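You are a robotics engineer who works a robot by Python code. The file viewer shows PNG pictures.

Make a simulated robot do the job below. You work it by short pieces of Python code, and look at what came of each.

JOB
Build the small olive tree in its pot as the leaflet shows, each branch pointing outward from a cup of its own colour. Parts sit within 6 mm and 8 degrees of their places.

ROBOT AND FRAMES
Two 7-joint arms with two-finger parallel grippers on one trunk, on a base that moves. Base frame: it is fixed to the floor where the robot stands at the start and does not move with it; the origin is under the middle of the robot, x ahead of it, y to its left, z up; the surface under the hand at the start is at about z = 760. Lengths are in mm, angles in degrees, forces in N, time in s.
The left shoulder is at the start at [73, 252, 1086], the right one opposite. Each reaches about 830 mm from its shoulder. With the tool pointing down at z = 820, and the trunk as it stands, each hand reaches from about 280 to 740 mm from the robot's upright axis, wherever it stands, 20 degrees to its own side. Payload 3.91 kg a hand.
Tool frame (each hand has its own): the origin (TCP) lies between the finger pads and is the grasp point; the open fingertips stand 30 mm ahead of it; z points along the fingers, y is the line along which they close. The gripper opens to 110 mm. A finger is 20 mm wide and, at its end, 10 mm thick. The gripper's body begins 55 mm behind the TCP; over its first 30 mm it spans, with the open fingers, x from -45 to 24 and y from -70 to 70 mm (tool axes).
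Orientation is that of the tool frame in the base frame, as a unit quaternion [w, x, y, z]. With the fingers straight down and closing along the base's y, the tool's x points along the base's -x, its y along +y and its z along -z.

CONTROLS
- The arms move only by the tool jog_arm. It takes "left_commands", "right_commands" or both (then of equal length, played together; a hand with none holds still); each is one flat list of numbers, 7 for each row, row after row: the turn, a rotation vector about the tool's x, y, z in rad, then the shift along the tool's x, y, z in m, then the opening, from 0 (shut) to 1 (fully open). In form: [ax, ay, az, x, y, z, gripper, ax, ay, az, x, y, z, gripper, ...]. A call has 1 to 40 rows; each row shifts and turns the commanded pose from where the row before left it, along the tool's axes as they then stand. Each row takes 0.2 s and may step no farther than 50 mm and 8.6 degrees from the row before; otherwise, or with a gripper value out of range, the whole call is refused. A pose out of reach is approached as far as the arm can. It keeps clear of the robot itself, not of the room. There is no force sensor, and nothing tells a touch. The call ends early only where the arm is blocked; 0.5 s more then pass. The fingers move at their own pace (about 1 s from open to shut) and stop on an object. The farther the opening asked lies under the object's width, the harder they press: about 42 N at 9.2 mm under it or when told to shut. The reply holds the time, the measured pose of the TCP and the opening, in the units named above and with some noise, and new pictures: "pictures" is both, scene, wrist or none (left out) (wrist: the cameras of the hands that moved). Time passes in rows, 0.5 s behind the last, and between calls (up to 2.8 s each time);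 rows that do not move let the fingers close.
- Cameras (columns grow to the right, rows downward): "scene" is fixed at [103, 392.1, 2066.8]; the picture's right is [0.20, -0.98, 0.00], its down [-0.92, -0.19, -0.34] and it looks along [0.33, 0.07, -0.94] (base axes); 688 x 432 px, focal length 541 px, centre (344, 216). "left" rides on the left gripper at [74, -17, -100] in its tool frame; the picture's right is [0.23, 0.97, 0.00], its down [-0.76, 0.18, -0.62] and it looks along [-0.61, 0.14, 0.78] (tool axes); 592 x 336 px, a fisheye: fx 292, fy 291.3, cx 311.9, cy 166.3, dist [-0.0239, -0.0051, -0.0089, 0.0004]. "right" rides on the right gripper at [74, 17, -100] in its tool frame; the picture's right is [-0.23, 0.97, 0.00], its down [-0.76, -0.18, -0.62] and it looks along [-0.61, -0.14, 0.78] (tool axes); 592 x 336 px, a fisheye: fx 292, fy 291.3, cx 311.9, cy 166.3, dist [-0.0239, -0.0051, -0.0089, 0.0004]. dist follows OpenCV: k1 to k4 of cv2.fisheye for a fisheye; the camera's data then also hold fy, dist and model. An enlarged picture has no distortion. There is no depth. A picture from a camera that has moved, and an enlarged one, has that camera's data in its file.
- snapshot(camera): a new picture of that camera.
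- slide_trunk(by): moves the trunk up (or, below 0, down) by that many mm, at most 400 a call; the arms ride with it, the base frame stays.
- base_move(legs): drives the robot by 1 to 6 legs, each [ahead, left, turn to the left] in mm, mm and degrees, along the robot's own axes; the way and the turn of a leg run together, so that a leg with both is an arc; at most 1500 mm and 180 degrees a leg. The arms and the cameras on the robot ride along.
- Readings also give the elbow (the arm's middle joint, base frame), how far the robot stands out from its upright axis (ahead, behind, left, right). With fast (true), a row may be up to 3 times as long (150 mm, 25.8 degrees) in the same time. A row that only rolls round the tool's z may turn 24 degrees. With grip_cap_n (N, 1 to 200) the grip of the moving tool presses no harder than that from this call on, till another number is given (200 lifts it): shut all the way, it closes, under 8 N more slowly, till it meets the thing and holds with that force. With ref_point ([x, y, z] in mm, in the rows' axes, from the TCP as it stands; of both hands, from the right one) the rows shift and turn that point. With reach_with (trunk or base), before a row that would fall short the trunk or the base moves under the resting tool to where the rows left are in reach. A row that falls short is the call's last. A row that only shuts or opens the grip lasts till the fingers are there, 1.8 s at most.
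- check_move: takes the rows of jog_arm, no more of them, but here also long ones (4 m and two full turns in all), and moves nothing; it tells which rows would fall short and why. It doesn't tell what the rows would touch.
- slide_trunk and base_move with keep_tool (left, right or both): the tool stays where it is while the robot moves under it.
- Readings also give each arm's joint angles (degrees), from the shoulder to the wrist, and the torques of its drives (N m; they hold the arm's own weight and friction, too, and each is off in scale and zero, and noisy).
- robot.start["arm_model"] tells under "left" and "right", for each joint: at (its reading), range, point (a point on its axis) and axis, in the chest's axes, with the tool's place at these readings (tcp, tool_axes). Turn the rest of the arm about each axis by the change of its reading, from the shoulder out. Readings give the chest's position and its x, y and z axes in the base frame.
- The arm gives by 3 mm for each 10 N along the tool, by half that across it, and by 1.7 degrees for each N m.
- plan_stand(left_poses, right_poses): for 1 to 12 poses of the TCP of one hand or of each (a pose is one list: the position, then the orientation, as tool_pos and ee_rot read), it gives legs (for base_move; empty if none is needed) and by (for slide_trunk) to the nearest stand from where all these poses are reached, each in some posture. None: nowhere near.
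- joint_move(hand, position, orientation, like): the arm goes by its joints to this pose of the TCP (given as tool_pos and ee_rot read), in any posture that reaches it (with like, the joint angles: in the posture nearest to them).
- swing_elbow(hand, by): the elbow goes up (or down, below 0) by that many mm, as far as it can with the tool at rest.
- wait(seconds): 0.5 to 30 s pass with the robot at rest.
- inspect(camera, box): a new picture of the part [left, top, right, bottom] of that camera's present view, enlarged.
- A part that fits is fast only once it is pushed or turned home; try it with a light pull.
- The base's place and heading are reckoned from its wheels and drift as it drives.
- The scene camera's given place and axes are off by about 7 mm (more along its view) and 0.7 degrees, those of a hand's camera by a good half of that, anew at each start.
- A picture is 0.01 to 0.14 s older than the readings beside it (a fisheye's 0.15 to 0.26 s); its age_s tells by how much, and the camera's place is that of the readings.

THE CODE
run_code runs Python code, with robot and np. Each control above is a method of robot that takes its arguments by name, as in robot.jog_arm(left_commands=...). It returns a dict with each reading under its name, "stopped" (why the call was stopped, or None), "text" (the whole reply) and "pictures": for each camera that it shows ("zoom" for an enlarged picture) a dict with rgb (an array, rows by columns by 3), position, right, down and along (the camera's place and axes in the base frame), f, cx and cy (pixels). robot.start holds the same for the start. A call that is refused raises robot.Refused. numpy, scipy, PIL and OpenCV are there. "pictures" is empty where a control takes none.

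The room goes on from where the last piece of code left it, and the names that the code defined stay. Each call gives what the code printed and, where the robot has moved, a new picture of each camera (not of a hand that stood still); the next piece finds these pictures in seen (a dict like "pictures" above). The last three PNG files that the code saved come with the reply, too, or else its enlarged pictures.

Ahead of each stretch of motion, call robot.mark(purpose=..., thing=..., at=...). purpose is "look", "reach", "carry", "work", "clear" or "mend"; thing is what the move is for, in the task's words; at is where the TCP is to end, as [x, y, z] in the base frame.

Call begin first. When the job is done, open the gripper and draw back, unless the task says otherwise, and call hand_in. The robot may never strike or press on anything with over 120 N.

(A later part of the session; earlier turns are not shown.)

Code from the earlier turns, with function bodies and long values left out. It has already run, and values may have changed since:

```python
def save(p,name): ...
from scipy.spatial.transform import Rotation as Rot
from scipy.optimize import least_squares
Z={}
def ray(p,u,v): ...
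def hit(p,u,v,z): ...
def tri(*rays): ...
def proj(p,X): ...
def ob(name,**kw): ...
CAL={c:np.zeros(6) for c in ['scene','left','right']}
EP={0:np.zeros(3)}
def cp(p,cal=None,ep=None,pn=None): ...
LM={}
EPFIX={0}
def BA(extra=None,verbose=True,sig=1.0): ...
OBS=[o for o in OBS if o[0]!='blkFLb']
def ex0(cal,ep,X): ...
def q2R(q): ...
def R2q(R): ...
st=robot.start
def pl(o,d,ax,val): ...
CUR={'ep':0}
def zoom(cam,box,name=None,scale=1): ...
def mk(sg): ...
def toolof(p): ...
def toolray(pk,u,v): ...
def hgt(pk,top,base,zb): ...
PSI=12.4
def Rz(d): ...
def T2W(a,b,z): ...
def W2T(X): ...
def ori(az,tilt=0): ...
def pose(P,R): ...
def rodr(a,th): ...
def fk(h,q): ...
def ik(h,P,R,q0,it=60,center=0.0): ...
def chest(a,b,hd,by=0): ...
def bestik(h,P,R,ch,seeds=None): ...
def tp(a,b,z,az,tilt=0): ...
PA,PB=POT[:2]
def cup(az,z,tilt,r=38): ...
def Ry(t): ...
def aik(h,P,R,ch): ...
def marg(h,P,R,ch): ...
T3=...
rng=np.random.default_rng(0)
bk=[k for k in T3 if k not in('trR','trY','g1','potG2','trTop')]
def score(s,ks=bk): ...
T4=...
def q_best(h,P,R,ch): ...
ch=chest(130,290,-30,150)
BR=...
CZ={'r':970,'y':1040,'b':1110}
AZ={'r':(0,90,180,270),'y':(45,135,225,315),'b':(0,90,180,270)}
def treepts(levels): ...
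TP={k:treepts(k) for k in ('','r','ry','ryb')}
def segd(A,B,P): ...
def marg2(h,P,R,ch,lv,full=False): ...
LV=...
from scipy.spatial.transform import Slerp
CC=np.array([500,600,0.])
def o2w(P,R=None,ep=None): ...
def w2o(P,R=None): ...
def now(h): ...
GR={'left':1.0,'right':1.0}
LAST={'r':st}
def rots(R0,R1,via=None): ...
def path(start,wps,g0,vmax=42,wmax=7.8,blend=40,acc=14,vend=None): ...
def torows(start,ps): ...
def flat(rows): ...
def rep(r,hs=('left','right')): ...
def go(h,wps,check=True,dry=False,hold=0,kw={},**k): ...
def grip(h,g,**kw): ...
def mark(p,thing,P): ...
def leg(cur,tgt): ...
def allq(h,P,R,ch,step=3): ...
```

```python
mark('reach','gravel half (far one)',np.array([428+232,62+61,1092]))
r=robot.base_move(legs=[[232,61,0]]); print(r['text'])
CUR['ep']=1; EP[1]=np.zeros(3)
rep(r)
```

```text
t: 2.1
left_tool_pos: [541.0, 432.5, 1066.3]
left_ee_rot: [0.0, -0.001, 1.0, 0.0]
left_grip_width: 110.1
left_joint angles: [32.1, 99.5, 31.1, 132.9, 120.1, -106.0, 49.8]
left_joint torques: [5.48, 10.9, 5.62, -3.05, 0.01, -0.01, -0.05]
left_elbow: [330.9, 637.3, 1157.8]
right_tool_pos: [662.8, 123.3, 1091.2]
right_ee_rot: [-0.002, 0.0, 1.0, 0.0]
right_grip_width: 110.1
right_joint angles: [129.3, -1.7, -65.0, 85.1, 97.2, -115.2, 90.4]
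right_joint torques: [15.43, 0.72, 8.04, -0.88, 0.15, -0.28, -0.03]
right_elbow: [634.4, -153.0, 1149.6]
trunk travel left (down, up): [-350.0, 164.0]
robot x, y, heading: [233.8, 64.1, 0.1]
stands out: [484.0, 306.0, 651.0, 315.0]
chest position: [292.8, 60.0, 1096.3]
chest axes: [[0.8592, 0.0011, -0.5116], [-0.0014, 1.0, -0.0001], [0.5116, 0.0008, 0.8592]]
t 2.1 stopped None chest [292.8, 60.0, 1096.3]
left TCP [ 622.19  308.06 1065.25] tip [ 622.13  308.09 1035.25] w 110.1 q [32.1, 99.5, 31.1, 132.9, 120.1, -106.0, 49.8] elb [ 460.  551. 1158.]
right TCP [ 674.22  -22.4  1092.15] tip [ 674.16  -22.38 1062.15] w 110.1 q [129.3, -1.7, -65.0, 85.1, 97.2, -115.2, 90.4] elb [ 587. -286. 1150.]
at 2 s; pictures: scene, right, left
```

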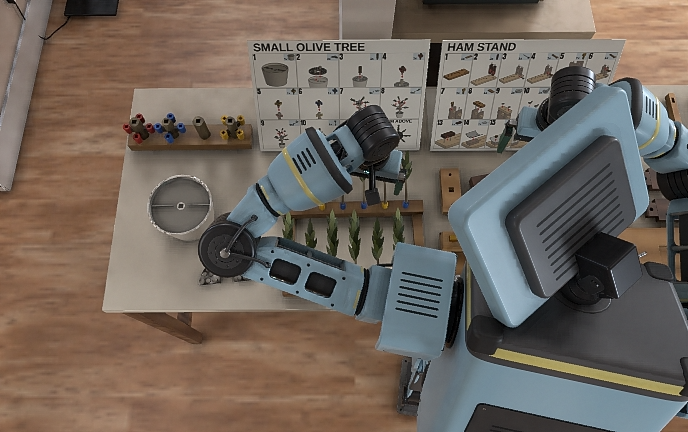

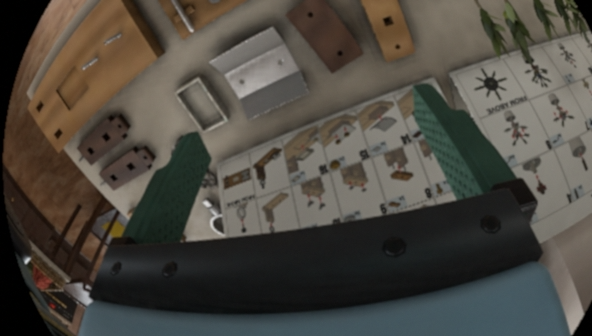

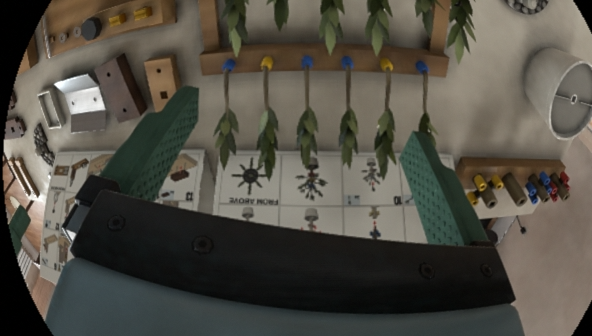

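```python
for i in range(3):
    print(W2T(now('left')[0]),W2T(now('right')[0]))
print(seen['left']['position'],r['pictures'].keys())
zoom('right',[165,0,415,140],'r1a',1.7)
zoom('left',[195,20,445,190],'l1a',1.7)
zoom('left',[455,40,592,220],'l1b',1.7)
print(Z['r1a']['position'],seen['right']['position'])
```

```text
[ 622.19  308.06 1065.25] [ 674.22  -22.4  1092.15]
[ 622.19  308.06 1065.25] [ 674.22  -22.4  1092.15]
[ 622.19  308.06 1065.25] [ 674.22  -22.4  1092.15]
[ 467.6  417.  1165.8] dict_keys(['scene'])
[ 589.3  140.1 1192.7] [ 589.3  140.1 1192.7]
at 2 s; pictures: r1a.png, l1a.png, l1b.png
```

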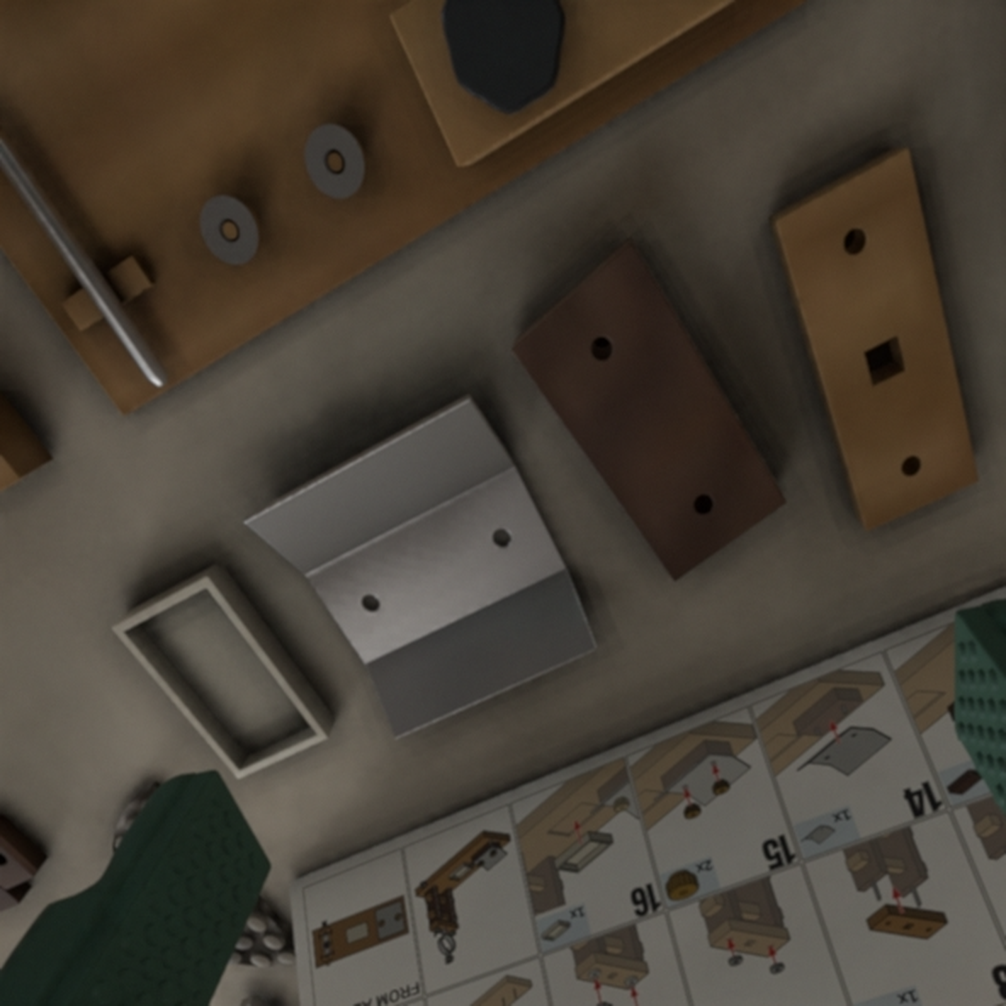

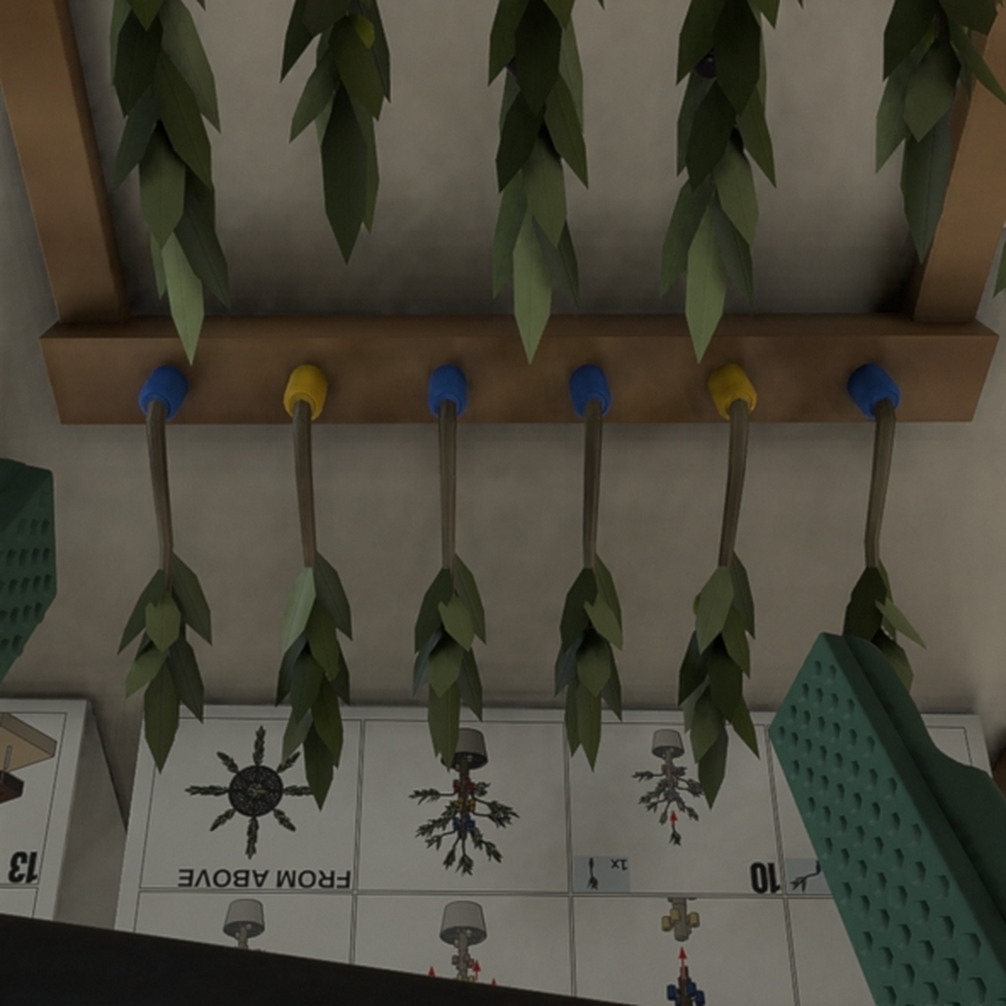

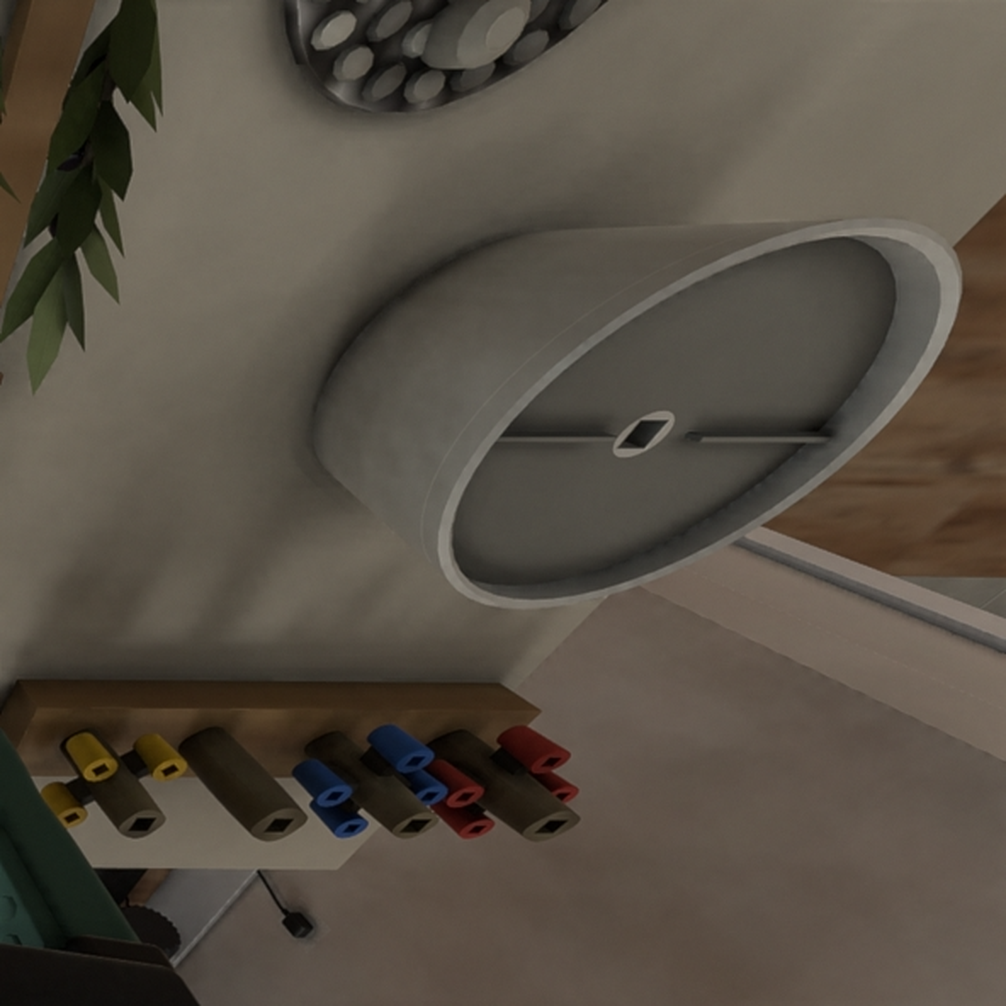

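```python
from scipy.sparse import lil_matrix
VN={}
def vkey(p): return (p['cam'],)+tuple(np.round(p['position'],1))
def cp(p,cal=None,ep=None,vn=None):
    cal=(cal or CAL)[p['cam']]
    Rc=np.array([p['right'],p['down'],p['along']]).T
    U,_,Vt=np.linalg.svd(Rc); Rc=U@Vt
    pos=np.array(p['position'])+Rc@cal[3:]; rv=cal[:3]
    if p['cam']!='scene':
        n=(VN if vn is None else vn).get(vkey(p))
        if n is not None: pos=pos+n[3:]; rv=rv+n[:3]
    Rc=Rc@Rot.from_rotvec(np.radians(rv)).as_matrix()
    if p['cam']!='scene':
        e=(ep or EP)[p['ep']]; M=Rz(e[2]); pos=M@(pos-CC)+CC+np.array([e[0],e[1],0]); Rc=M@Rc
    q=dict(p); q['position']=pos; q['right'],q['down'],q['along']=Rc.T
    return q
def toolray(pk,u,v):
    p=dict(Z[pk]); Rt,t=toolof(p); q=cp(p,ep={p['ep']:np.zeros(3)},vn={})
    o,d=ray(q,u,v); return Rt.T@(o-t),Rt.T@d
CONS=[('z',a,b) for a,b in [('redF','redL'),('redR','redL'),('redB','redL'),('bluF','redF'),('r1tip','r0tip'),('hamA1','hamA3'),('hamC1','hamC2'),('g2p1','g2p2'),('gold1','gold2'),('trayFR','trayBR'),('hamB1','hamB2'),('rackBRt','rackBRf')]]
def BA(verbose=True,nw=6):
    cnt={}
    for n,k,u,v in OBS: cnt.setdefault(n,set()).add(vkey(Z[k]))
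    names=[n for n in cnt if len(cnt[n])>1]; obs=[o for o in OBS if o[0] in names]
    for n in names:
        if n not in LM: LM[n]=tri(*[ray(cp(Z[k]),u,v) for m,k,u,v in obs if m==n])[0]
    views=sorted({vkey(Z[k]) for n,k,u,v in obs if Z[k]['cam']!='scene'})
    eps=[e for e in EP if e not in EPFIX]; cams=['scene','left','right']
    x=np.concatenate([CAL[c] for c in cams]+[EP[e] for e in eps]+[VN.get(v,np.zeros(6)) for v in views]+[LM[n] for n in names])
    oe=18; ov=oe+3*len(eps); ol=ov+6*len(views); idx={n:i for i,n in enumerate(names)}; vi={v:i for i,v in enumerate(views)}
    pics={}
    for n,k,u,v in obs: pics.setdefault(k,[]).append((idx[n],u,v))
    pics={k:np.array(v) for k,v in pics.items()}
    def un(x):
        cal={c:x[6*i:6*i+6] for i,c in enumerate(cams)}
        ep=dict(EP); ep.update({e:x[oe+3*i:oe+3+3*i] for i,e in enumerate(eps)})
        return cal,ep,{v:x[ov+6*i:ov+6*i+6] for v,i in vi.items()},x[ol:].reshape(-1,3)
    def rp(k,x,P=None):
        cal,ep,vn,X=un(x); a=pics[k]; q=cp(Z[k],cal,ep,vn); P=X[a[:,0].astype(int)] if P is None else P
        uv=np.atleast_2d(proj(q,P)); dep=np.abs((P-q['position'])@q['along'])
        return (uv-a[:,1:])/(q['f']*q.get('scale',1))*dep[:,None],np.hypot(0.1,0.00035*np.linalg.norm(P-q['position'],axis=1)*(0.55 if Z[k]['cam']=='scene' else 1.3))
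    sig=np.r_[[.5,.5,.5,5,5,9],[.3,.3,.3,2.5,2.5,2.5]*2,[15,15,1.5]*len(eps),[.05,.05,.05,.7,.7,.7]*len(views)]
    for it in range(6):
        H=np.zeros((len(x),len(x))); g=np.zeros(len(x)); H[np.arange(ol),np.arange(ol)]+=1/sig**2; g[:ol]+=x[:ol]/sig**2; dd=[]
        for k,a in pics.items():
            r0,sg=rp(k,x); p=Z[k]; cols=list(range(6*cams.index(p['cam']),6*cams.index(p['cam'])+6))
            if p['cam']!='scene':
                if p['ep'] in eps: cols+=list(range(oe+3*eps.index(p['ep']),oe+3*eps.index(p['ep'])+3))
                cols+=list(range(ov+6*vi[vkey(p)],ov+6*vi[vkey(p)]+6))
            J=np.zeros((len(a),2,len(x)))
            for c in cols:
                y=x.copy(); y[c]+=1e-4; J[:,:,c]=(rp(k,y)[0]-r0)/1e-4
            P=x[ol:].reshape(-1,3)[a[:,0].astype(int)]
            for c in range(3):
                J[np.arange(len(a)),:,ol+3*a[:,0].astype(int)+c]=(rp(k,x,P+np.eye(3)[c]*1e-4)[0]-r0)/1e-4
            w=1/sg/(1+(np.linalg.norm(r0,axis=1)/sg/2.5)**2)**.5
            Jw=(J*w[:,None,None]).reshape(-1,len(x)); H+=Jw.T@Jw; g+=Jw.T@(r0*w[:,None]).ravel()
            dd+=[(names[int(i)],k,m) for i,m in zip(a[:,0],r0)]
        for c in CONS:
            if c[1] in idx and c[2] in idx:
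                i,j=ol+3*idx[c[1]]+2,ol+3*idx[c[2]]+2; e=x[i]-x[j]-(c[3] if len(c)>3 else 0); w=25.
                H[i,i]+=w;H[j,j]+=w;H[i,j]-=w;H[j,i]-=w;g[i]+=w*e;g[j]-=w*e
        dx=np.linalg.solve(H,-g); x=x+dx
        if np.abs(dx).max()<0.01: break
    cal,ep,vn,X=un(x); CAL.update(cal); EP.update(ep); VN.update(vn); sd=np.sqrt(np.diag(np.linalg.inv(H)))
    for n,i in idx.items(): LM[n]=X[i]
    if verbose:
        print('rms mm %.2f'%np.sqrt(np.mean([m@m for _,_,m in dd])),CAL,EP); print('sd cal',sd[:18])
        print('views',[np.round(VN[v][3:],1).tolist() for v in views[-4:]])
        print('worst',[(n,k,np.round(m,1).tolist()) for n,k,m in sorted(dd,key=lambda t:-t[2]@t[2])[:nw]])
for n,uv in dict(wash1=(335,161.5),wash2=(229.5,230.5),hamB1=(601.5,348.5),hamB2=(703.5,504.5),hamA1=(854.5,241.5),hamA2=(884.5,361),hamA3=(911,466),hamC1=(501.5,538),hamC2=(371,603),trayFR=(114,628),trayBR=(239,778)).items(): ob(n,r1a=uv)
for n,uv in dict(r0tip=(191,365),y0tip=(347,264),r1tip=(530,363),rackBRt=(61,423),rackBRf=(41,337)).items(): ob(n,l1a=uv)
ob('r2tip',l1a=(699,363),s0c=(668,27)); ob('rackBLt',l1a=(973,421),s0a=(301,523)); ob('rackBLf',l1a=(999,337),s0a=(300,616))
ob('yb5tip',l1a=(320,809),s0b=(447,40)); ob('yb2tip',l1a=(710,809),s0a=(584,51))
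ob('bb6tip',l1a=(160,773),s0b=(624,114))
for n,uv in dict(pothole=(644,434),redtop=(551.5,824),redF=(550,762),redR=(464,795.5),redB=(477,828.5),bluF=(415.5,762),blkFLt=(541,712)).items(): ob(n,l1b=uv)
ob('plaintop',l1b=(279,824.5),s0tr2=(221,187)); ob('yeltop',l1b=(142.5,824),s0tr2=(680,182)); ob('blutop',l1b=(415,824.5),s0tr1=(710,193))
ob('bluR',l1b=(333.5,795.5),s0tr1=(916,258)); ob('bluB',l1b=(350,828.5),s0tr1=(768.5,116))
ob('yelFR',l1b=(100,771),s0tr2=(817,352)); ob('yelFL',l1b=(171,770.5),s0tr2=(583,354))
OBS=[o for o in OBS if o[0] not in('trayBR',)]
BA()
for n in ['pothole','redtop','blutop','plaintop','yeltop','redF','yelFR','g1knob','g1L','g1R','g1Lb','hamC1','g2p1','rackBRt','rackBLt','rackBRf','rackBLf','yb5tip','bb6tip','r0tip','r1tip','r2tip']: print(n,W2T(LM[n]))
```

```text
rms mm 0.31 {'scene': array([-0.13, -0.01, -0.23,  0.98, -2.16,  9.25]), 'left': array([-0.24,  0.07,  0.24,  0.  , -1.08, -2.13]), 'right': array([0.14, 0.  , 0.05, 0.87, 0.59, 1.11])} {0: array([0., 0., 0.]), 1: array([-1.02, -0.65, -0.  ])}
sd cal [0.15 0.16 0.19 3.2  3.16 6.64 0.14 0.16 0.17 1.96 1.86 1.81 0.14 0.16 0.17 2.04 1.92 1.89]
views [[0.3, 0.2, -0.3], [-0.5, -0.2, 0.4], [-0.4, -0.2, -0.2], [0.5, 0.2, 0.2]]
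worst [('redtop', 'l1b', [-0.1, 1.1]), ('rackBLf', 's0a', [-0.2, -1.0]), ('y0tip', 'r0c', [0.1, 0.9]), ('wash1', 'l0ham', [0.5, 0.7]), ('trayFR', 'r0ham', [-0.4, -0.6]), ('trayFR', 's0ham', [-0.7, -0.3])]
pothole [646.44 740.48 854.85]
redtop [869.08 874.25 863.47]
blutop [869.68 795.06 862.7 ]
plaintop [869.73 714.98 863.18]
yeltop [869.89 635.42 863.16]
redF [840.58 874.33 839.56]
yelFR [849.74 614.58 839.68]
g1knob [521.54 640.53 798.29]
g1L [474.23 704.74 773.4 ]
g1R [486.47 568.09 773.01]
g1Lb [473.65 704.73 766.43]
hamC1 [709.98 -91.78 763.9 ]
g2p1 [ 773.88 -346.87  770.21]
rackBRt [679.85 154.9  792.52]
rackBLt [673.83 503.73 795.43]
rackBRf [648.32 155.09 792.49]
rackBLf [643.53 503.7  793.53]
yb5tip [807.08 252.8  870.82]
bb6tip [767.88 201.31 895.92]
r0tip [638.16 224.89 855.7 ]
r1tip [636.19 329.06 855.67]
r2tip [635.9  381.33 854.44]
at 2 s; pictures: none, as the robot has not moved
```

```python
ob('g2knob',s0g2=(603,283))
G2=hit(cp(Z['s0g2']),603,283,797); print(W2T(G2))
a,b=W2T(G2)[:2]
P,R=tp(a,b,840,270); Pm,Rm=tp(a-15,b+25,960,262)
mark('reach','gravel half (far one)',P)
r=go('right',[(Pm,Rm,0.55,90),(P,R,0.42)])
zoom('right',[180,40,420,240],'r2a',1.7)
```

```text
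[ 809.2  -362.25  797.  ]
t 6.4 stopped None chest [292.7, 60.0, 1096.1]
right TCP [ 808.8  -361.52  869.54] tip [ 808.79 -361.71  839.54] w 47.0 q [117.0, 31.8, -87.9, 69.3, 86.8, -89.2, -64.9] elb [ 522. -463. 1065.]
19 rows; err [-0.4   0.73 -0.46] [-0.35 -0.07  0.06]
at 6 s; pictures: scene, right, r2a.png
```

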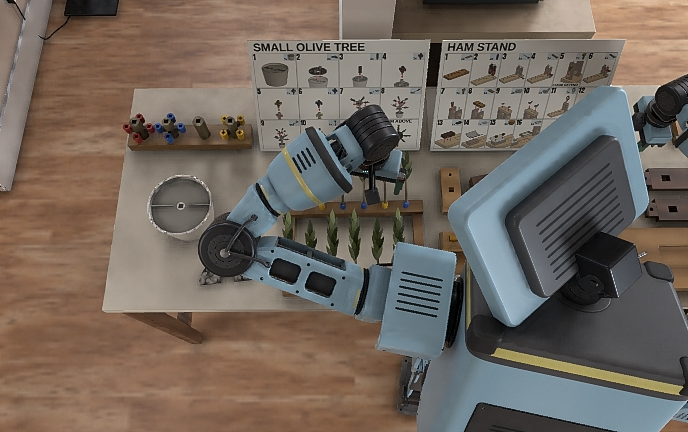

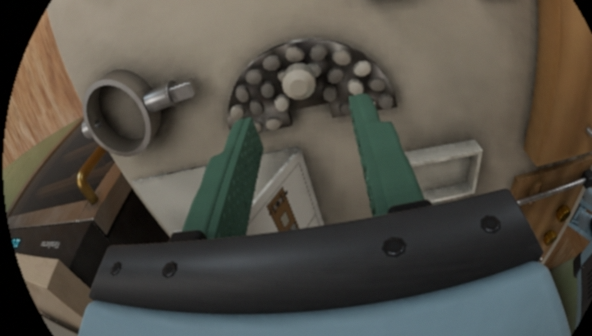

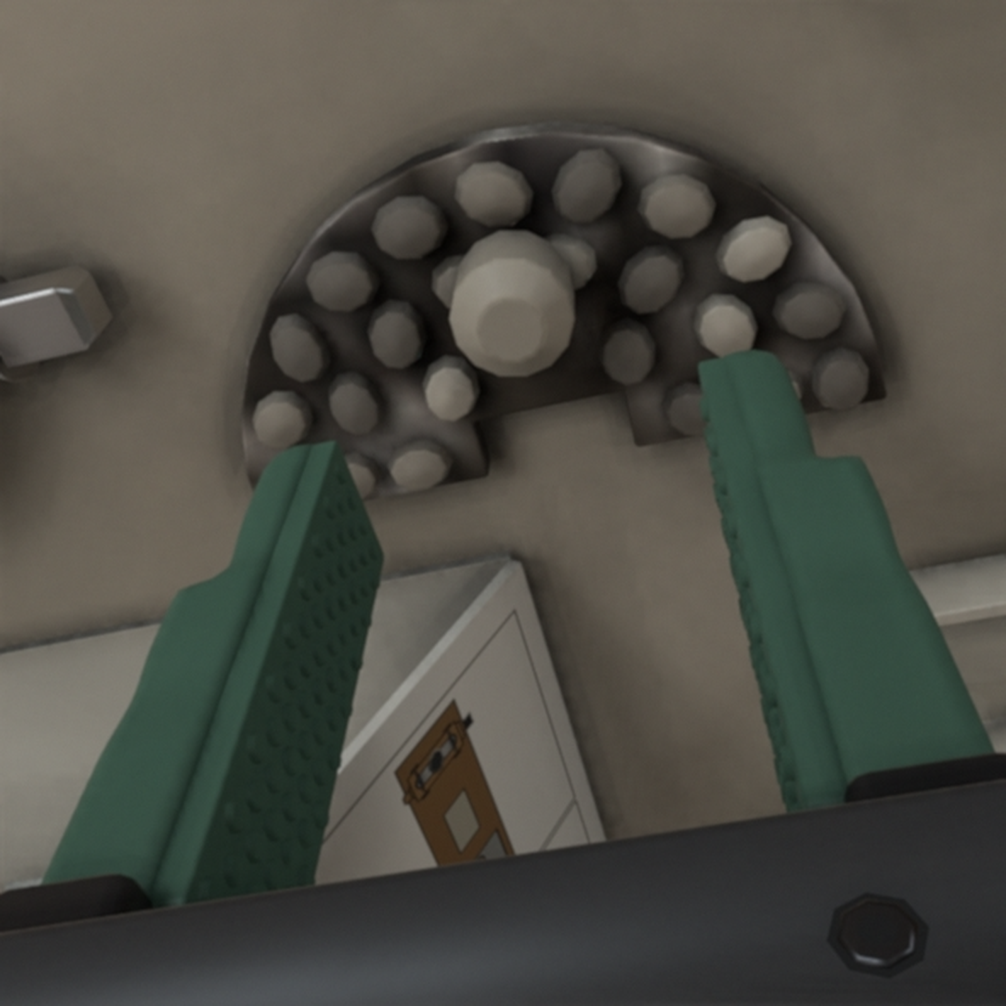

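```python
ob('g2knob',r2a=(510,330)); ob('g2p1',r2a=(726,326)); ob('g2p2',r2a=(755,248))
ob('g2cR',r2a=(887,397),s0g2=(424,598)); ob('g2nR',r2a=(637,446),s0g2=(388,396)); ob('g2nL',r2a=(489,474),s0g2=(363,270)); ob('g2nRi',r2a=(624,391),s0g2=(442,393))
ob('g2p3',r2a=(451,389),s0g2=(465,256))
CONS+=[('z','g2cR','g2nR'),('z','g2nL','g2nR'),('z','g2nRi','g2nR'),('z','g2nR','g1L'),('z','g2knob','g1knob')]
BA()
for n in ['g2knob','g2p1','g2p3','g2cR','g2nR','g2nL','g2nRi','g1knob','g1L','pothole']: print(n,W2T(LM[n]))
P,R=now('right'); print(W2T(P))
print([pl(*toolray('r2a',*uv),2,30) for uv in [(335,441),(384,558),(699,363)]])
```

```text
rms mm 0.30 {'scene': array([-0.04,  0.03, -0.42, -1.15, -1.47,  8.59]), 'left': array([-0.34,  0.01, -0.02,  1.25, -0.77, -1.12]), 'right': array([-0.04,  0.01, -0.17,  2.92,  1.59,  1.14])} {0: array([0., 0., 0.]), 1: array([-1.03,  0.  , -0.03])}
sd cal [0.13 0.13 0.16 2.9  3.   4.04 0.13 0.11 0.14 1.64 1.7  1.69 0.12 0.12 0.15 1.08 1.52 1.57]
views [[-0.4, -0.2, 0.5], [-0.3, -0.3, -0.5], [0.6, 0.3, 0.3], [-0.2, -0.1, 0.2]]
worst [('redtop', 'l1b', [-0.1, 1.1]), ('y0tip', 'r0c', [-0.0, 1.1]), ('rackBLf', 's0a', [-0.2, -1.1]), ('wash1', 'l0ham', [0.5, 0.7]), ('trayFR', 's0ham', [-0.7, -0.4]), ('trayFR', 'r0ham', [-0.4, -0.6])]
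g2knob [ 814.22 -362.71  795.94]
g2p1 [ 776.49 -345.11  773.27]
g2p3 [ 832.38 -344.28  773.28]
g2cR [ 745.89 -321.1   770.02]
g2nR [ 798.14 -321.39  769.97]
g2nL [ 830.82 -321.61  769.85]
g2nRi [ 798.5  -334.46  769.97]
g1knob [522.42 641.82 795.93]
g1L [475.04 706.36 770.02]
pothole [647.23 742.57 852.39]
[ 808.46 -360.99  869.54]
[array([  8.73, -27.32,  30.  ]), array([-11.61, -27.16,  30.  ]), array([ 8.89, 23.55, 30.  ])]
at 6 s; pictures: none, as the robot has not moved
```

```python
P,R=tp(814.2,-362.7,777,270)
mark('reach','gravel half (far one)',P)
r=go('right',[(P,R,0.36)])
r=grip('right',0.0)
zoom('right',[180,40,420,240],'r3a',1.7)
```

```text
t 7.8 stopped None chest [292.9, 60.4, 1093.6]
right TCP [ 815.2  -363.18  809.1 ] tip [ 815.15 -363.05  779.1 ] w 41.0 q [112.5, 29.9, -90.5, 64.8, 85.6, -82.8, -67.1] elb [ 524. -453. 1035.]
5 rows; err [ 1.   -0.48  2.1 ] [0.22 0.15 0.01]
t 8.5 stopped None chest [292.9, 60.4, 1093.7]
right TCP [ 815.23 -363.26  809.34] tip [ 815.19 -363.16  779.34] w 20.8 q [112.5, 29.9, -90.5, 64.9, 85.6, -82.8, -67.1] elb [ 524. -453. 1035.]
at 9 s; pictures: scene, right, r3a.png
```

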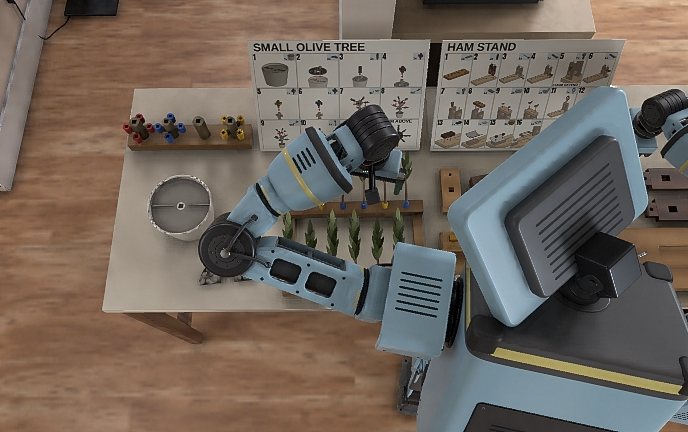

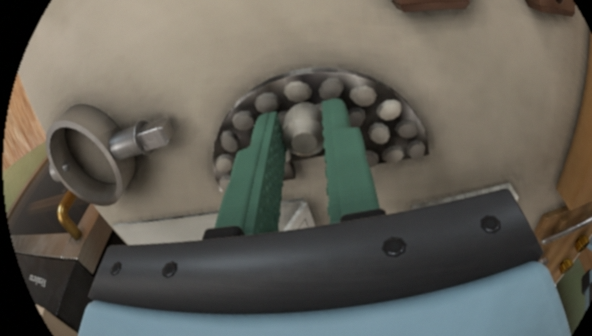

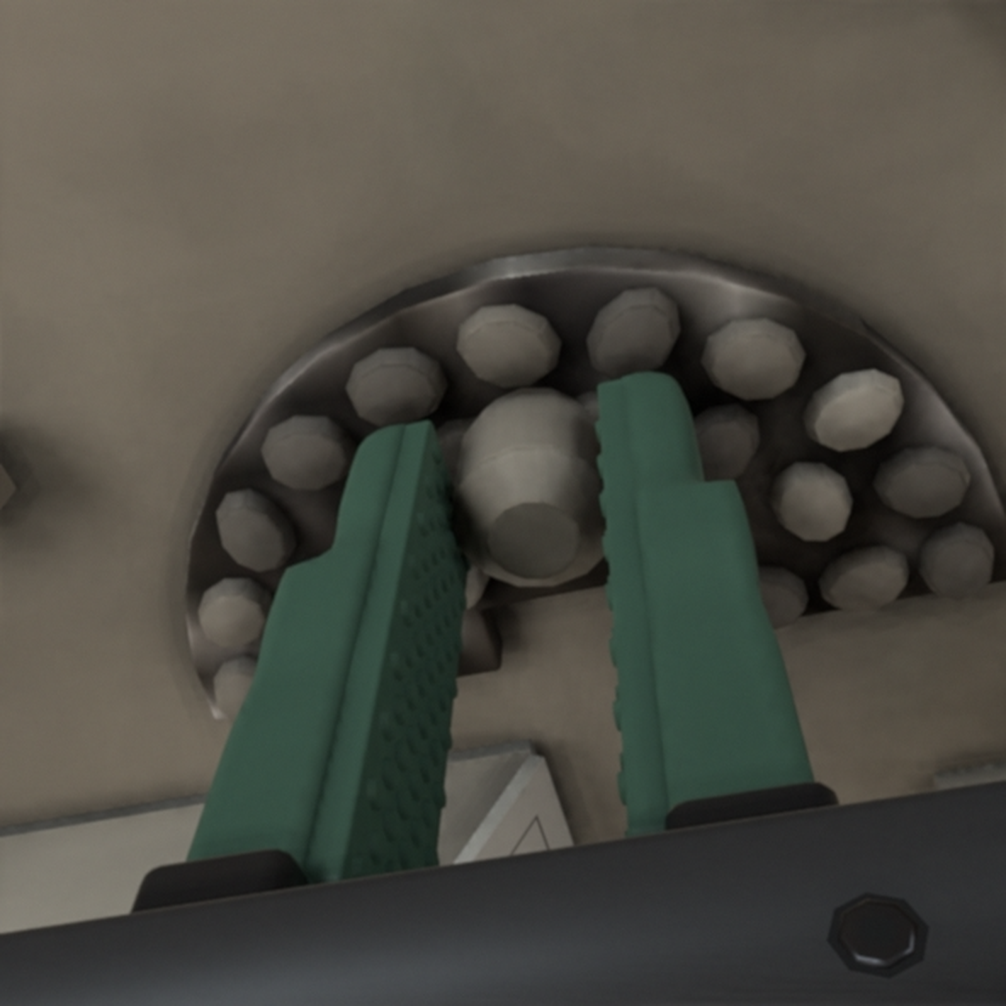

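```python
P0,R0=now('right')
HOLD={'g2':(R0.T@(LM['g2knob']-P0),R0.copy())}; print(HOLD['g2'][0])
P1,R1=tp(812,-364,850,270); P2,R2=tp(740,-320,960,235); P3,R3=tp(625,-170,1000,152.6)
mark('carry','gravel half (far one)',P3)
r=go('right',[(P1,R1,0,35),(P2,R2,0,80),(P3,R3,0)])
zoom('right',[180,40,440,240],'r4a',1.7)
```

```text
[-0.5   0.99 13.4 ]
t 13.0 stopped None chest [292.1, 60.7, 1095.4]
right TCP [ 624.91 -170.65 1026.91] tip [ 624.97 -170.64  996.91] w 20.8 q [136.8, 30.3, -84.0, 114.7, 108.4, -96.7, 101.6] elb [ 515. -454. 1171.]
21 rows; err [-0.09 -0.65 -3.09] [ 0.04 -0.11 -0.42]
at 13 s; pictures: scene, right, r4a.png
```

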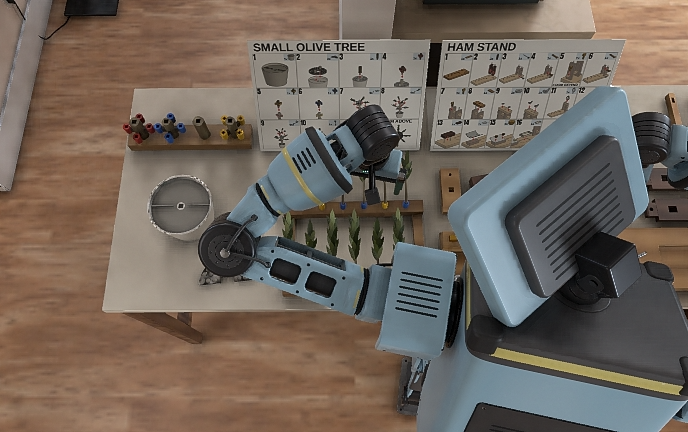

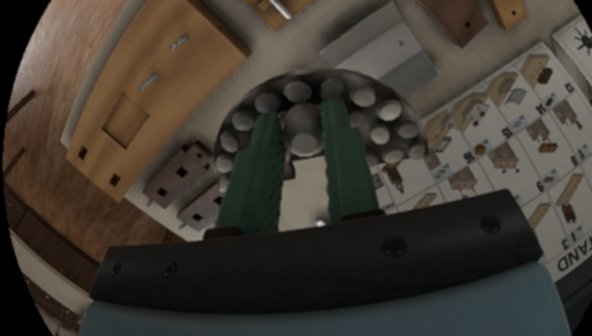

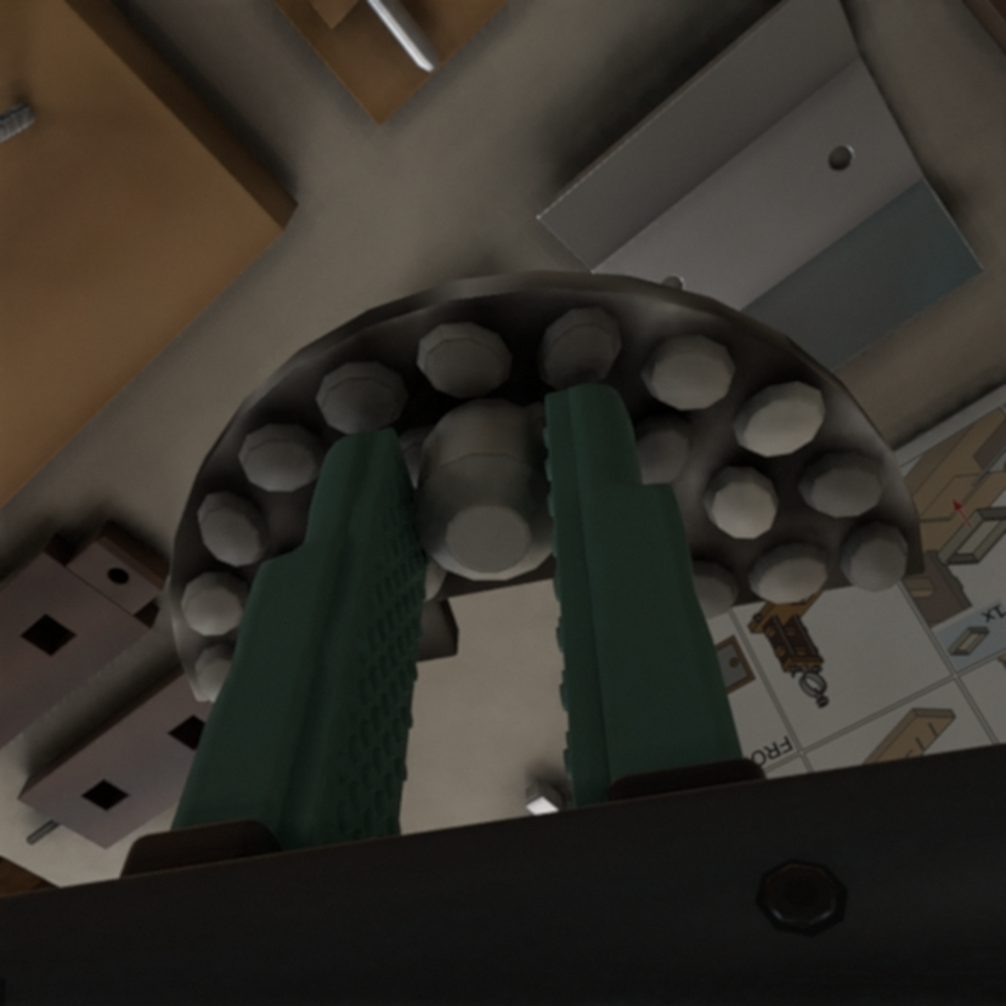

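```python
peb2={'a':(493,195),'b':(588,187),'c':(677,207),'d':(755,248),'e':(808,311),'f':(841,379),'g':(726,326),'h':(409,228),'i':(341,281),'j':(298,349),'k':(282,419)}
peb3={'a':(508,349),'b':(635,336),'c':(753,360),'d':(855,411),'e':(921,483),'f':(957,561),'g':(813,502),'h':(396,390),'i':(307,454),'j':(254,531),'k':(233,614)}
peb4={'a':(464,362),'b':(580,351),'c':(688,374),'d':(780,419),'e':(840,486),'f':(874,558),'g':(742,502),'h':(361,400),'i':(280,458),'j':(232,529),'k':(213,604)}
c2=cp(Z['r2a']); GM={k:hit(c2,*uv,772.5) for k,uv in peb2.items()}; GM['knob']=LM['g2knob']; GM['cR']=LM['g2cR']; GM['nL']=LM['g2nL']
peb3.update(knob=(534,539),nL=(501,668)); peb4.update(knob=(487,539),nL=(458,654),cR=(924,572))
def toolcam(pk):
    p=dict(Z[pk]); Rt,t=toolof(p); q=cp(p,ep={p['ep']:np.zeros(3)},vn={})
    q['position']=Rt.T@(q['position']-t)
    for k in ('right','down','along'): q[k]=Rt.T@q[k]
    return q
def pnp(q,M,uv,R0,t0,prior=None):
    ks=list(uv); X=np.array([M[k] for k in ks]); U=np.array([uv[k] for k in ks],float)
    def f(x):
        r=(np.atleast_2d(proj(q,(Rot.from_rotvec(np.radians(x[:3])).as_matrix()@R0@X.T).T+t0+x[3:]))-U).ravel()
        return r if prior is None else np.r_[r,x/np.array(prior)]
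    s=least_squares(f,np.zeros(6)); return s.x,np.sqrt(np.mean(s.fun**2))
Rg=ori(270); GMl={k:Rg.T@(v-LM['g2knob']) for k,v in GM.items()}
for pk,uv in (('r3a',peb3),('r4a',peb4)): print(pnp(toolcam(pk),GMl,uv,np.eye(3),np.array([0,0,13.])))
```

```text
(array([ 0.48, -0.32, -0.23, -1.06, -0.85, -2.27]), np.float64(1.0865423030774903))
(array([ 0.34, -0.  , -0.2 , -1.24, -0.95, -2.38]), np.float64(0.7083621343511824))
at 13 s; pictures: none, as the robot has not moved
```

```python
Cx=np.array(st['chest axes']).T
def fkw(h,q,c,Cax):
    p,R,_,_=fk(h,q); return o2w(np.array(c)+Cax@p,Cax@R)
Cax=np.array(LAST['r']['chest axes']).T; print(Cax.tolist())
for q,c in (([117.0,31.8,-87.9,69.3,86.8,-89.2,-64.9],[292.7,60.0,1096.1]),([112.5,29.9,-90.5,64.9,85.6,-82.8,-67.1],[292.9,60.4,1093.7]),([136.8,30.3,-84.0,114.7,108.4,-96.7,101.6],[292.1,60.7,1095.4])):
    print(W2T(fkw('right',q,c,Cax)[0]))
print(LAST['r']['text'])
print(W2T(o2w(LAST['r']['right_tool_pos'])),W2T(now('right')[0]),W2T(o2w(LAST['r']['left_tool_pos'])),W2T(now('left')[0]))
```

```text
[[0.859, -0.0014, 0.512], [0.0012, 1.0, 0.0007], [-0.512, 0.0, 0.859]]
[ 809.75 -361.39  870.01]
[ 815.69 -362.43  808.37]
[ 624.79 -169.63 1027.16]
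t: 13.0
left_tool_pos: [540.9, 432.5, 1066.5]
left_ee_rot: [0.0, -0.001, 1.0, 0.0]
left_grip_width: 110.1
left_joint angles: [32.2, 99.6, 31.2, 132.9, 120.2, -106.0, 49.8]
left_joint torques: [5.35, 10.79, 5.33, -3.31, -0.02, -0.01, -0.05]
left_elbow: [331.4, 636.8, 1155.6]
right_tool_pos: [647.2, -31.9, 1026.0]
right_ee_rot: [0.001, 0.133, 0.991, 0.001]
right_grip_width: 20.8
right_joint angles: [136.8, 30.3, -84.0, 114.7, 108.4, -96.7, 101.6]
right_joint torques: [14.43, 0.0, 7.92, -2.19, 0.19, -0.23, 0.0]
right_elbow: [602.2, -332.3, 1170.8]
right joints allow a turn about the tool's z of: [80.0, -270.0]
trunk travel left (down, up): [-350.0, 164.0]
robot x, y, heading: [234.2, 64.2, 0.1]
stands out: [461.0, 306.0, 651.0, 457.0]
chest position: [292.1, 60.7, 1095.4]
chest axes: [[0.859, 0.0012, -0.512], [-0.0014, 1.0, 0.0], [0.512, 0.0007, 0.859]]
[ 623.87 -169.91 1026.  ] [ 624.91 -170.65 1026.91] [ 620.05  306.48 1066.5 ] [ 620.92  308.33 1065.37]
at 13 s; pictures: none, as the robot has not moved
```

```python
rx=LAST['r']['robot x, y, heading']; cur=list(W2T([236,60,0])[:2])+[0.1-PSI]
lg=leg(cur,(212,700,15)); print(cur,lg)
mark('carry','gravel half (far one)',T2W(600,715,1027))
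r=robot.base_move(legs=[lg]); print(r['text'])
CUR['ep']=2; EP[2]=EP[1].copy()
rep(r)
```

```text
[np.float64(243.37877731688744), np.float64(7.922799488623166), -12.3] [-15.208347275048583, 699.2199123835907, 27.3]
t: 23.7
left_tool_pos: [164.7, 1195.9, 1066.1]
left_ee_rot: [0.0, -0.238, 0.971, 0.0]
left_grip_width: 110.1
left_joint angles: [32.2, 99.6, 31.2, 132.9, 120.2, -106.0, 49.8]
left_joint torques: [5.79, 11.72, 5.64, -2.87, 0.04, 0.0, -0.11]
left_elbow: [-114.5, 1280.9, 1156.1]
right_tool_pos: [472.3, 831.8, 1027.5]
right_ee_rot: [0.0, -0.106, 0.994, 0.001]
right_grip_width: 20.8
right_joint angles: [136.8, 30.3, -83.9, 114.7, 108.5, -96.7, 101.5]
right_joint torques: [14.31, -0.92, 7.56, -2.24, 0.18, -0.28, -0.08]
right_elbow: [567.0, 541.9, 1170.2]
trunk travel left (down, up): [-349.0, 165.0]
robot x, y, heading: [63.2, 723.7, 27.5]
stands out: [461.0, 306.0, 651.0, 457.0]
chest position: [114.7, 750.8, 1095.0]
chest axes: [[0.7621, 0.3963, -0.512], [-0.4613, 0.8872, 0.0], [0.4543, 0.2362, 0.859]]
stopped in leg 1: the robot was blocked (the scanner: something stands in the base's way); the commanded pose is now the measured one
t 23.7 stopped stopped in leg 1: the robot was blocked (the scanner: something stands in the base's way); the commanded pose is now the measured one chest [114.7, 750.8, 1095.0]
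left TCP [ 416.63 1131.92 1065.62] tip [ 416.64 1131.91 1035.62] w 110.1 q [32.2, 99.6, 31.2, 132.9, 120.2, -106.0, 49.8] elb [ 163. 1276. 1156.]
right TCP [ 639.55  710.37 1027.96] tip [639.51 710.46 997.97] w 20.8 q [136.8, 30.3, -83.9, 114.7, 108.5, -96.7, 101.5] elb [ 669.  408. 1170.]
at 24 s; pictures: scene, right, left
```

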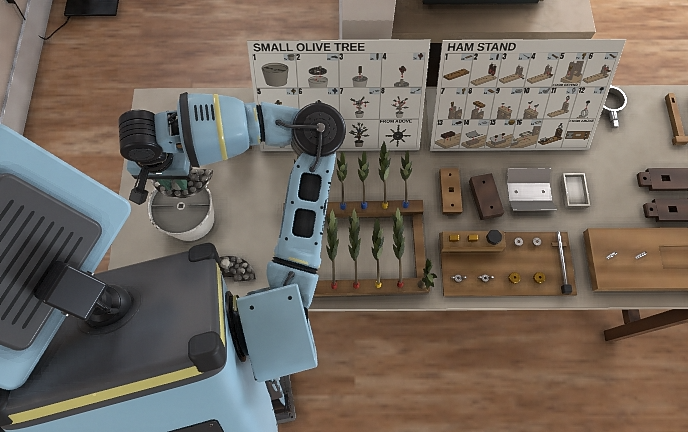

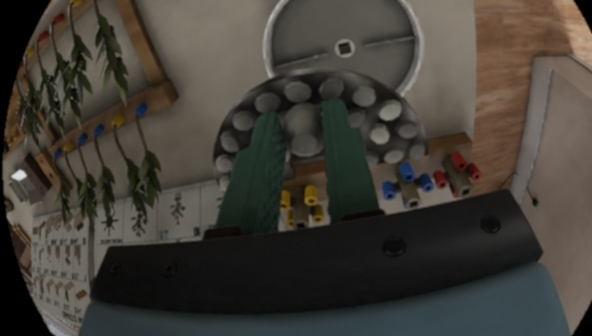

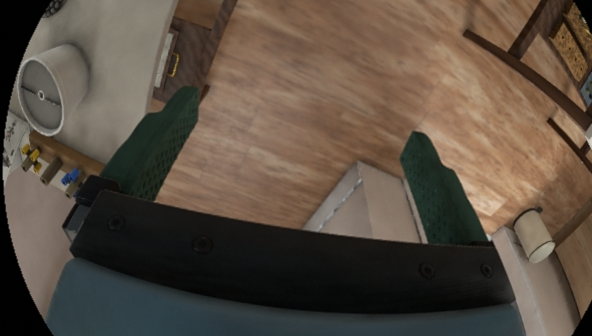

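```python
zoom('right',[255,0,435,120],'r5a',1.7)
zoom('right',[370,135,500,215],'r5b',1.7)
zoom('left',[5,35,125,195],'l5a',1.7)
```

```text
at 24 s; pictures: r5a.png, r5b.png, l5a.png
```

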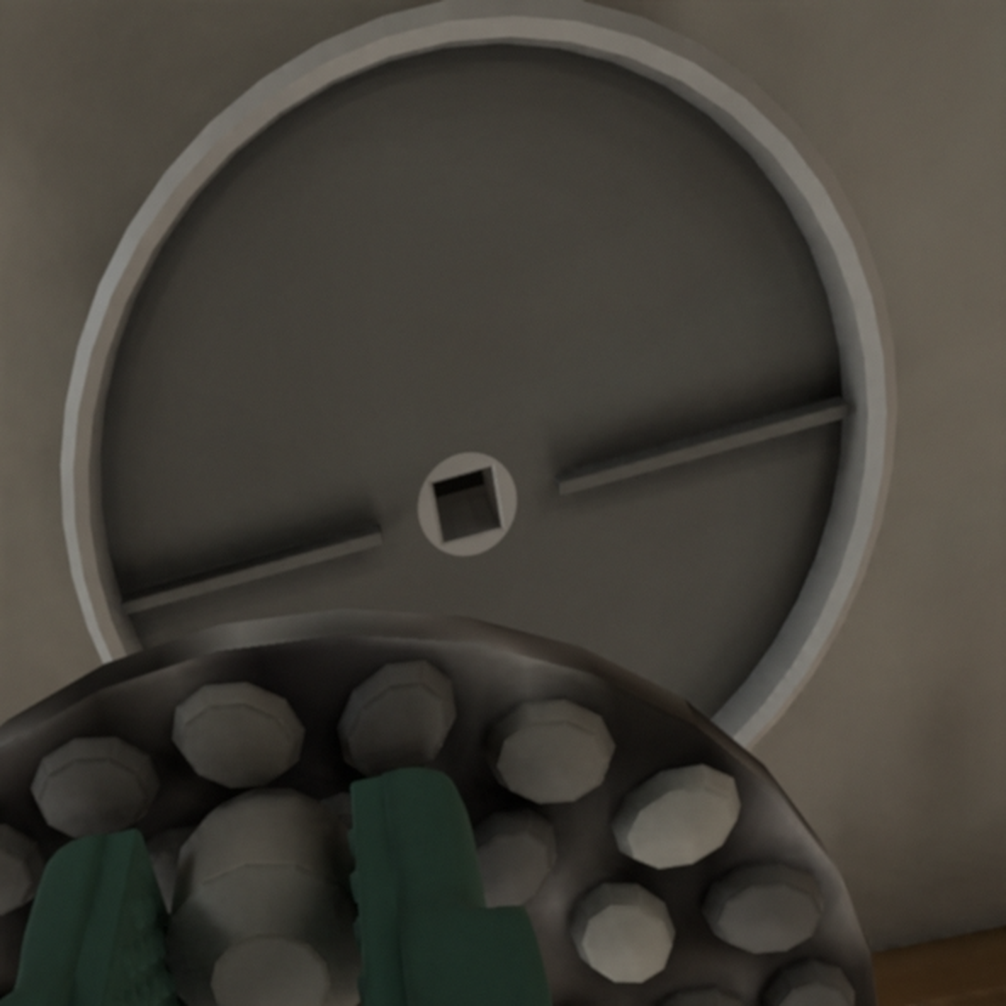

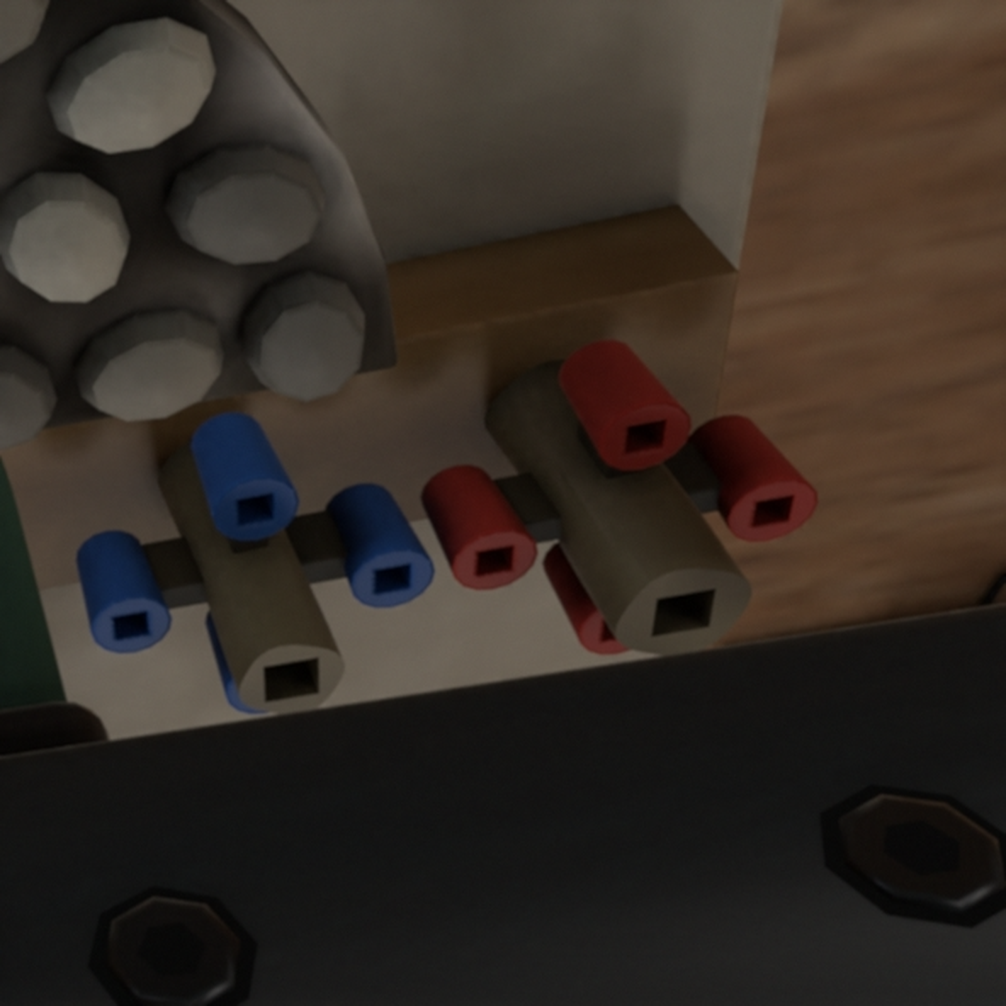

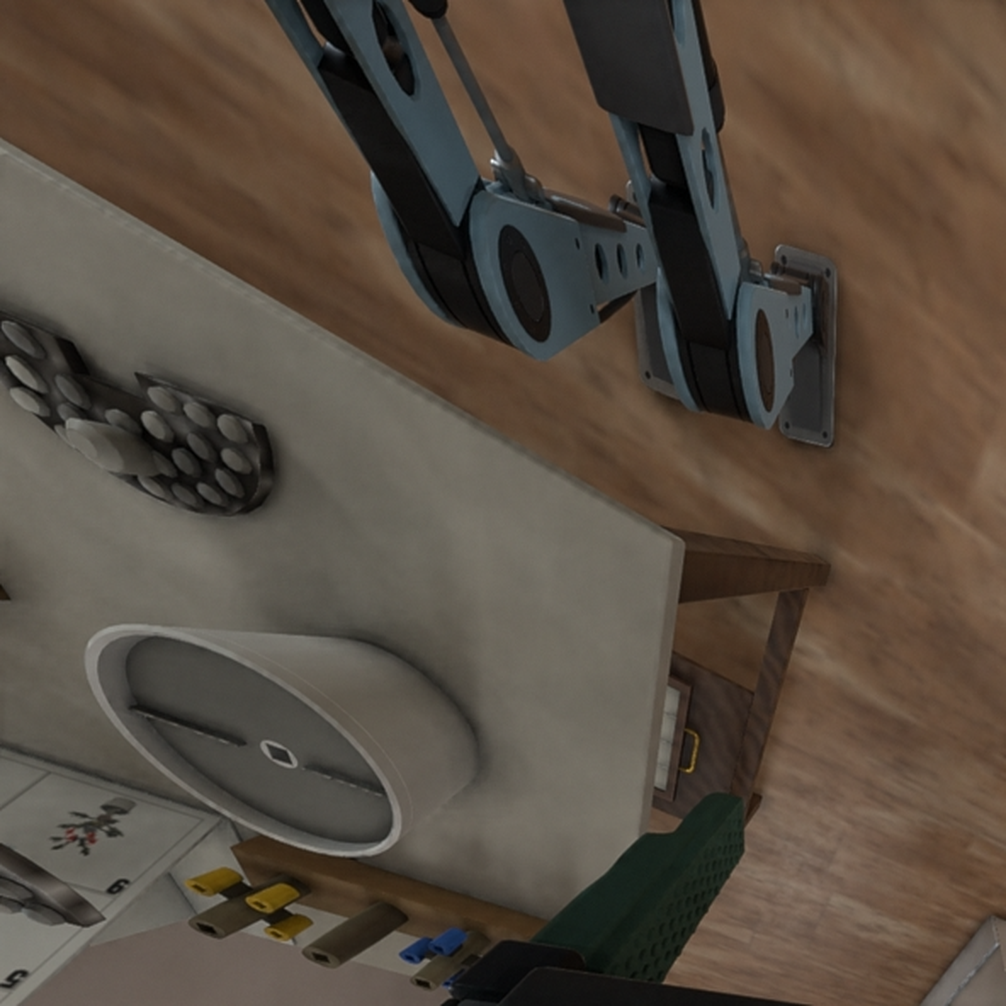

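```python
zoom('right',[270,170,340,240],'r5c',1.3)
zoom('right',[10,0,190,230],'r5d',1.7)
zoom('scene',[320,215,445,300],'s5a',1.6)
```

```text
at 24 s; pictures: r5c.png, r5d.png, s5a.png
```

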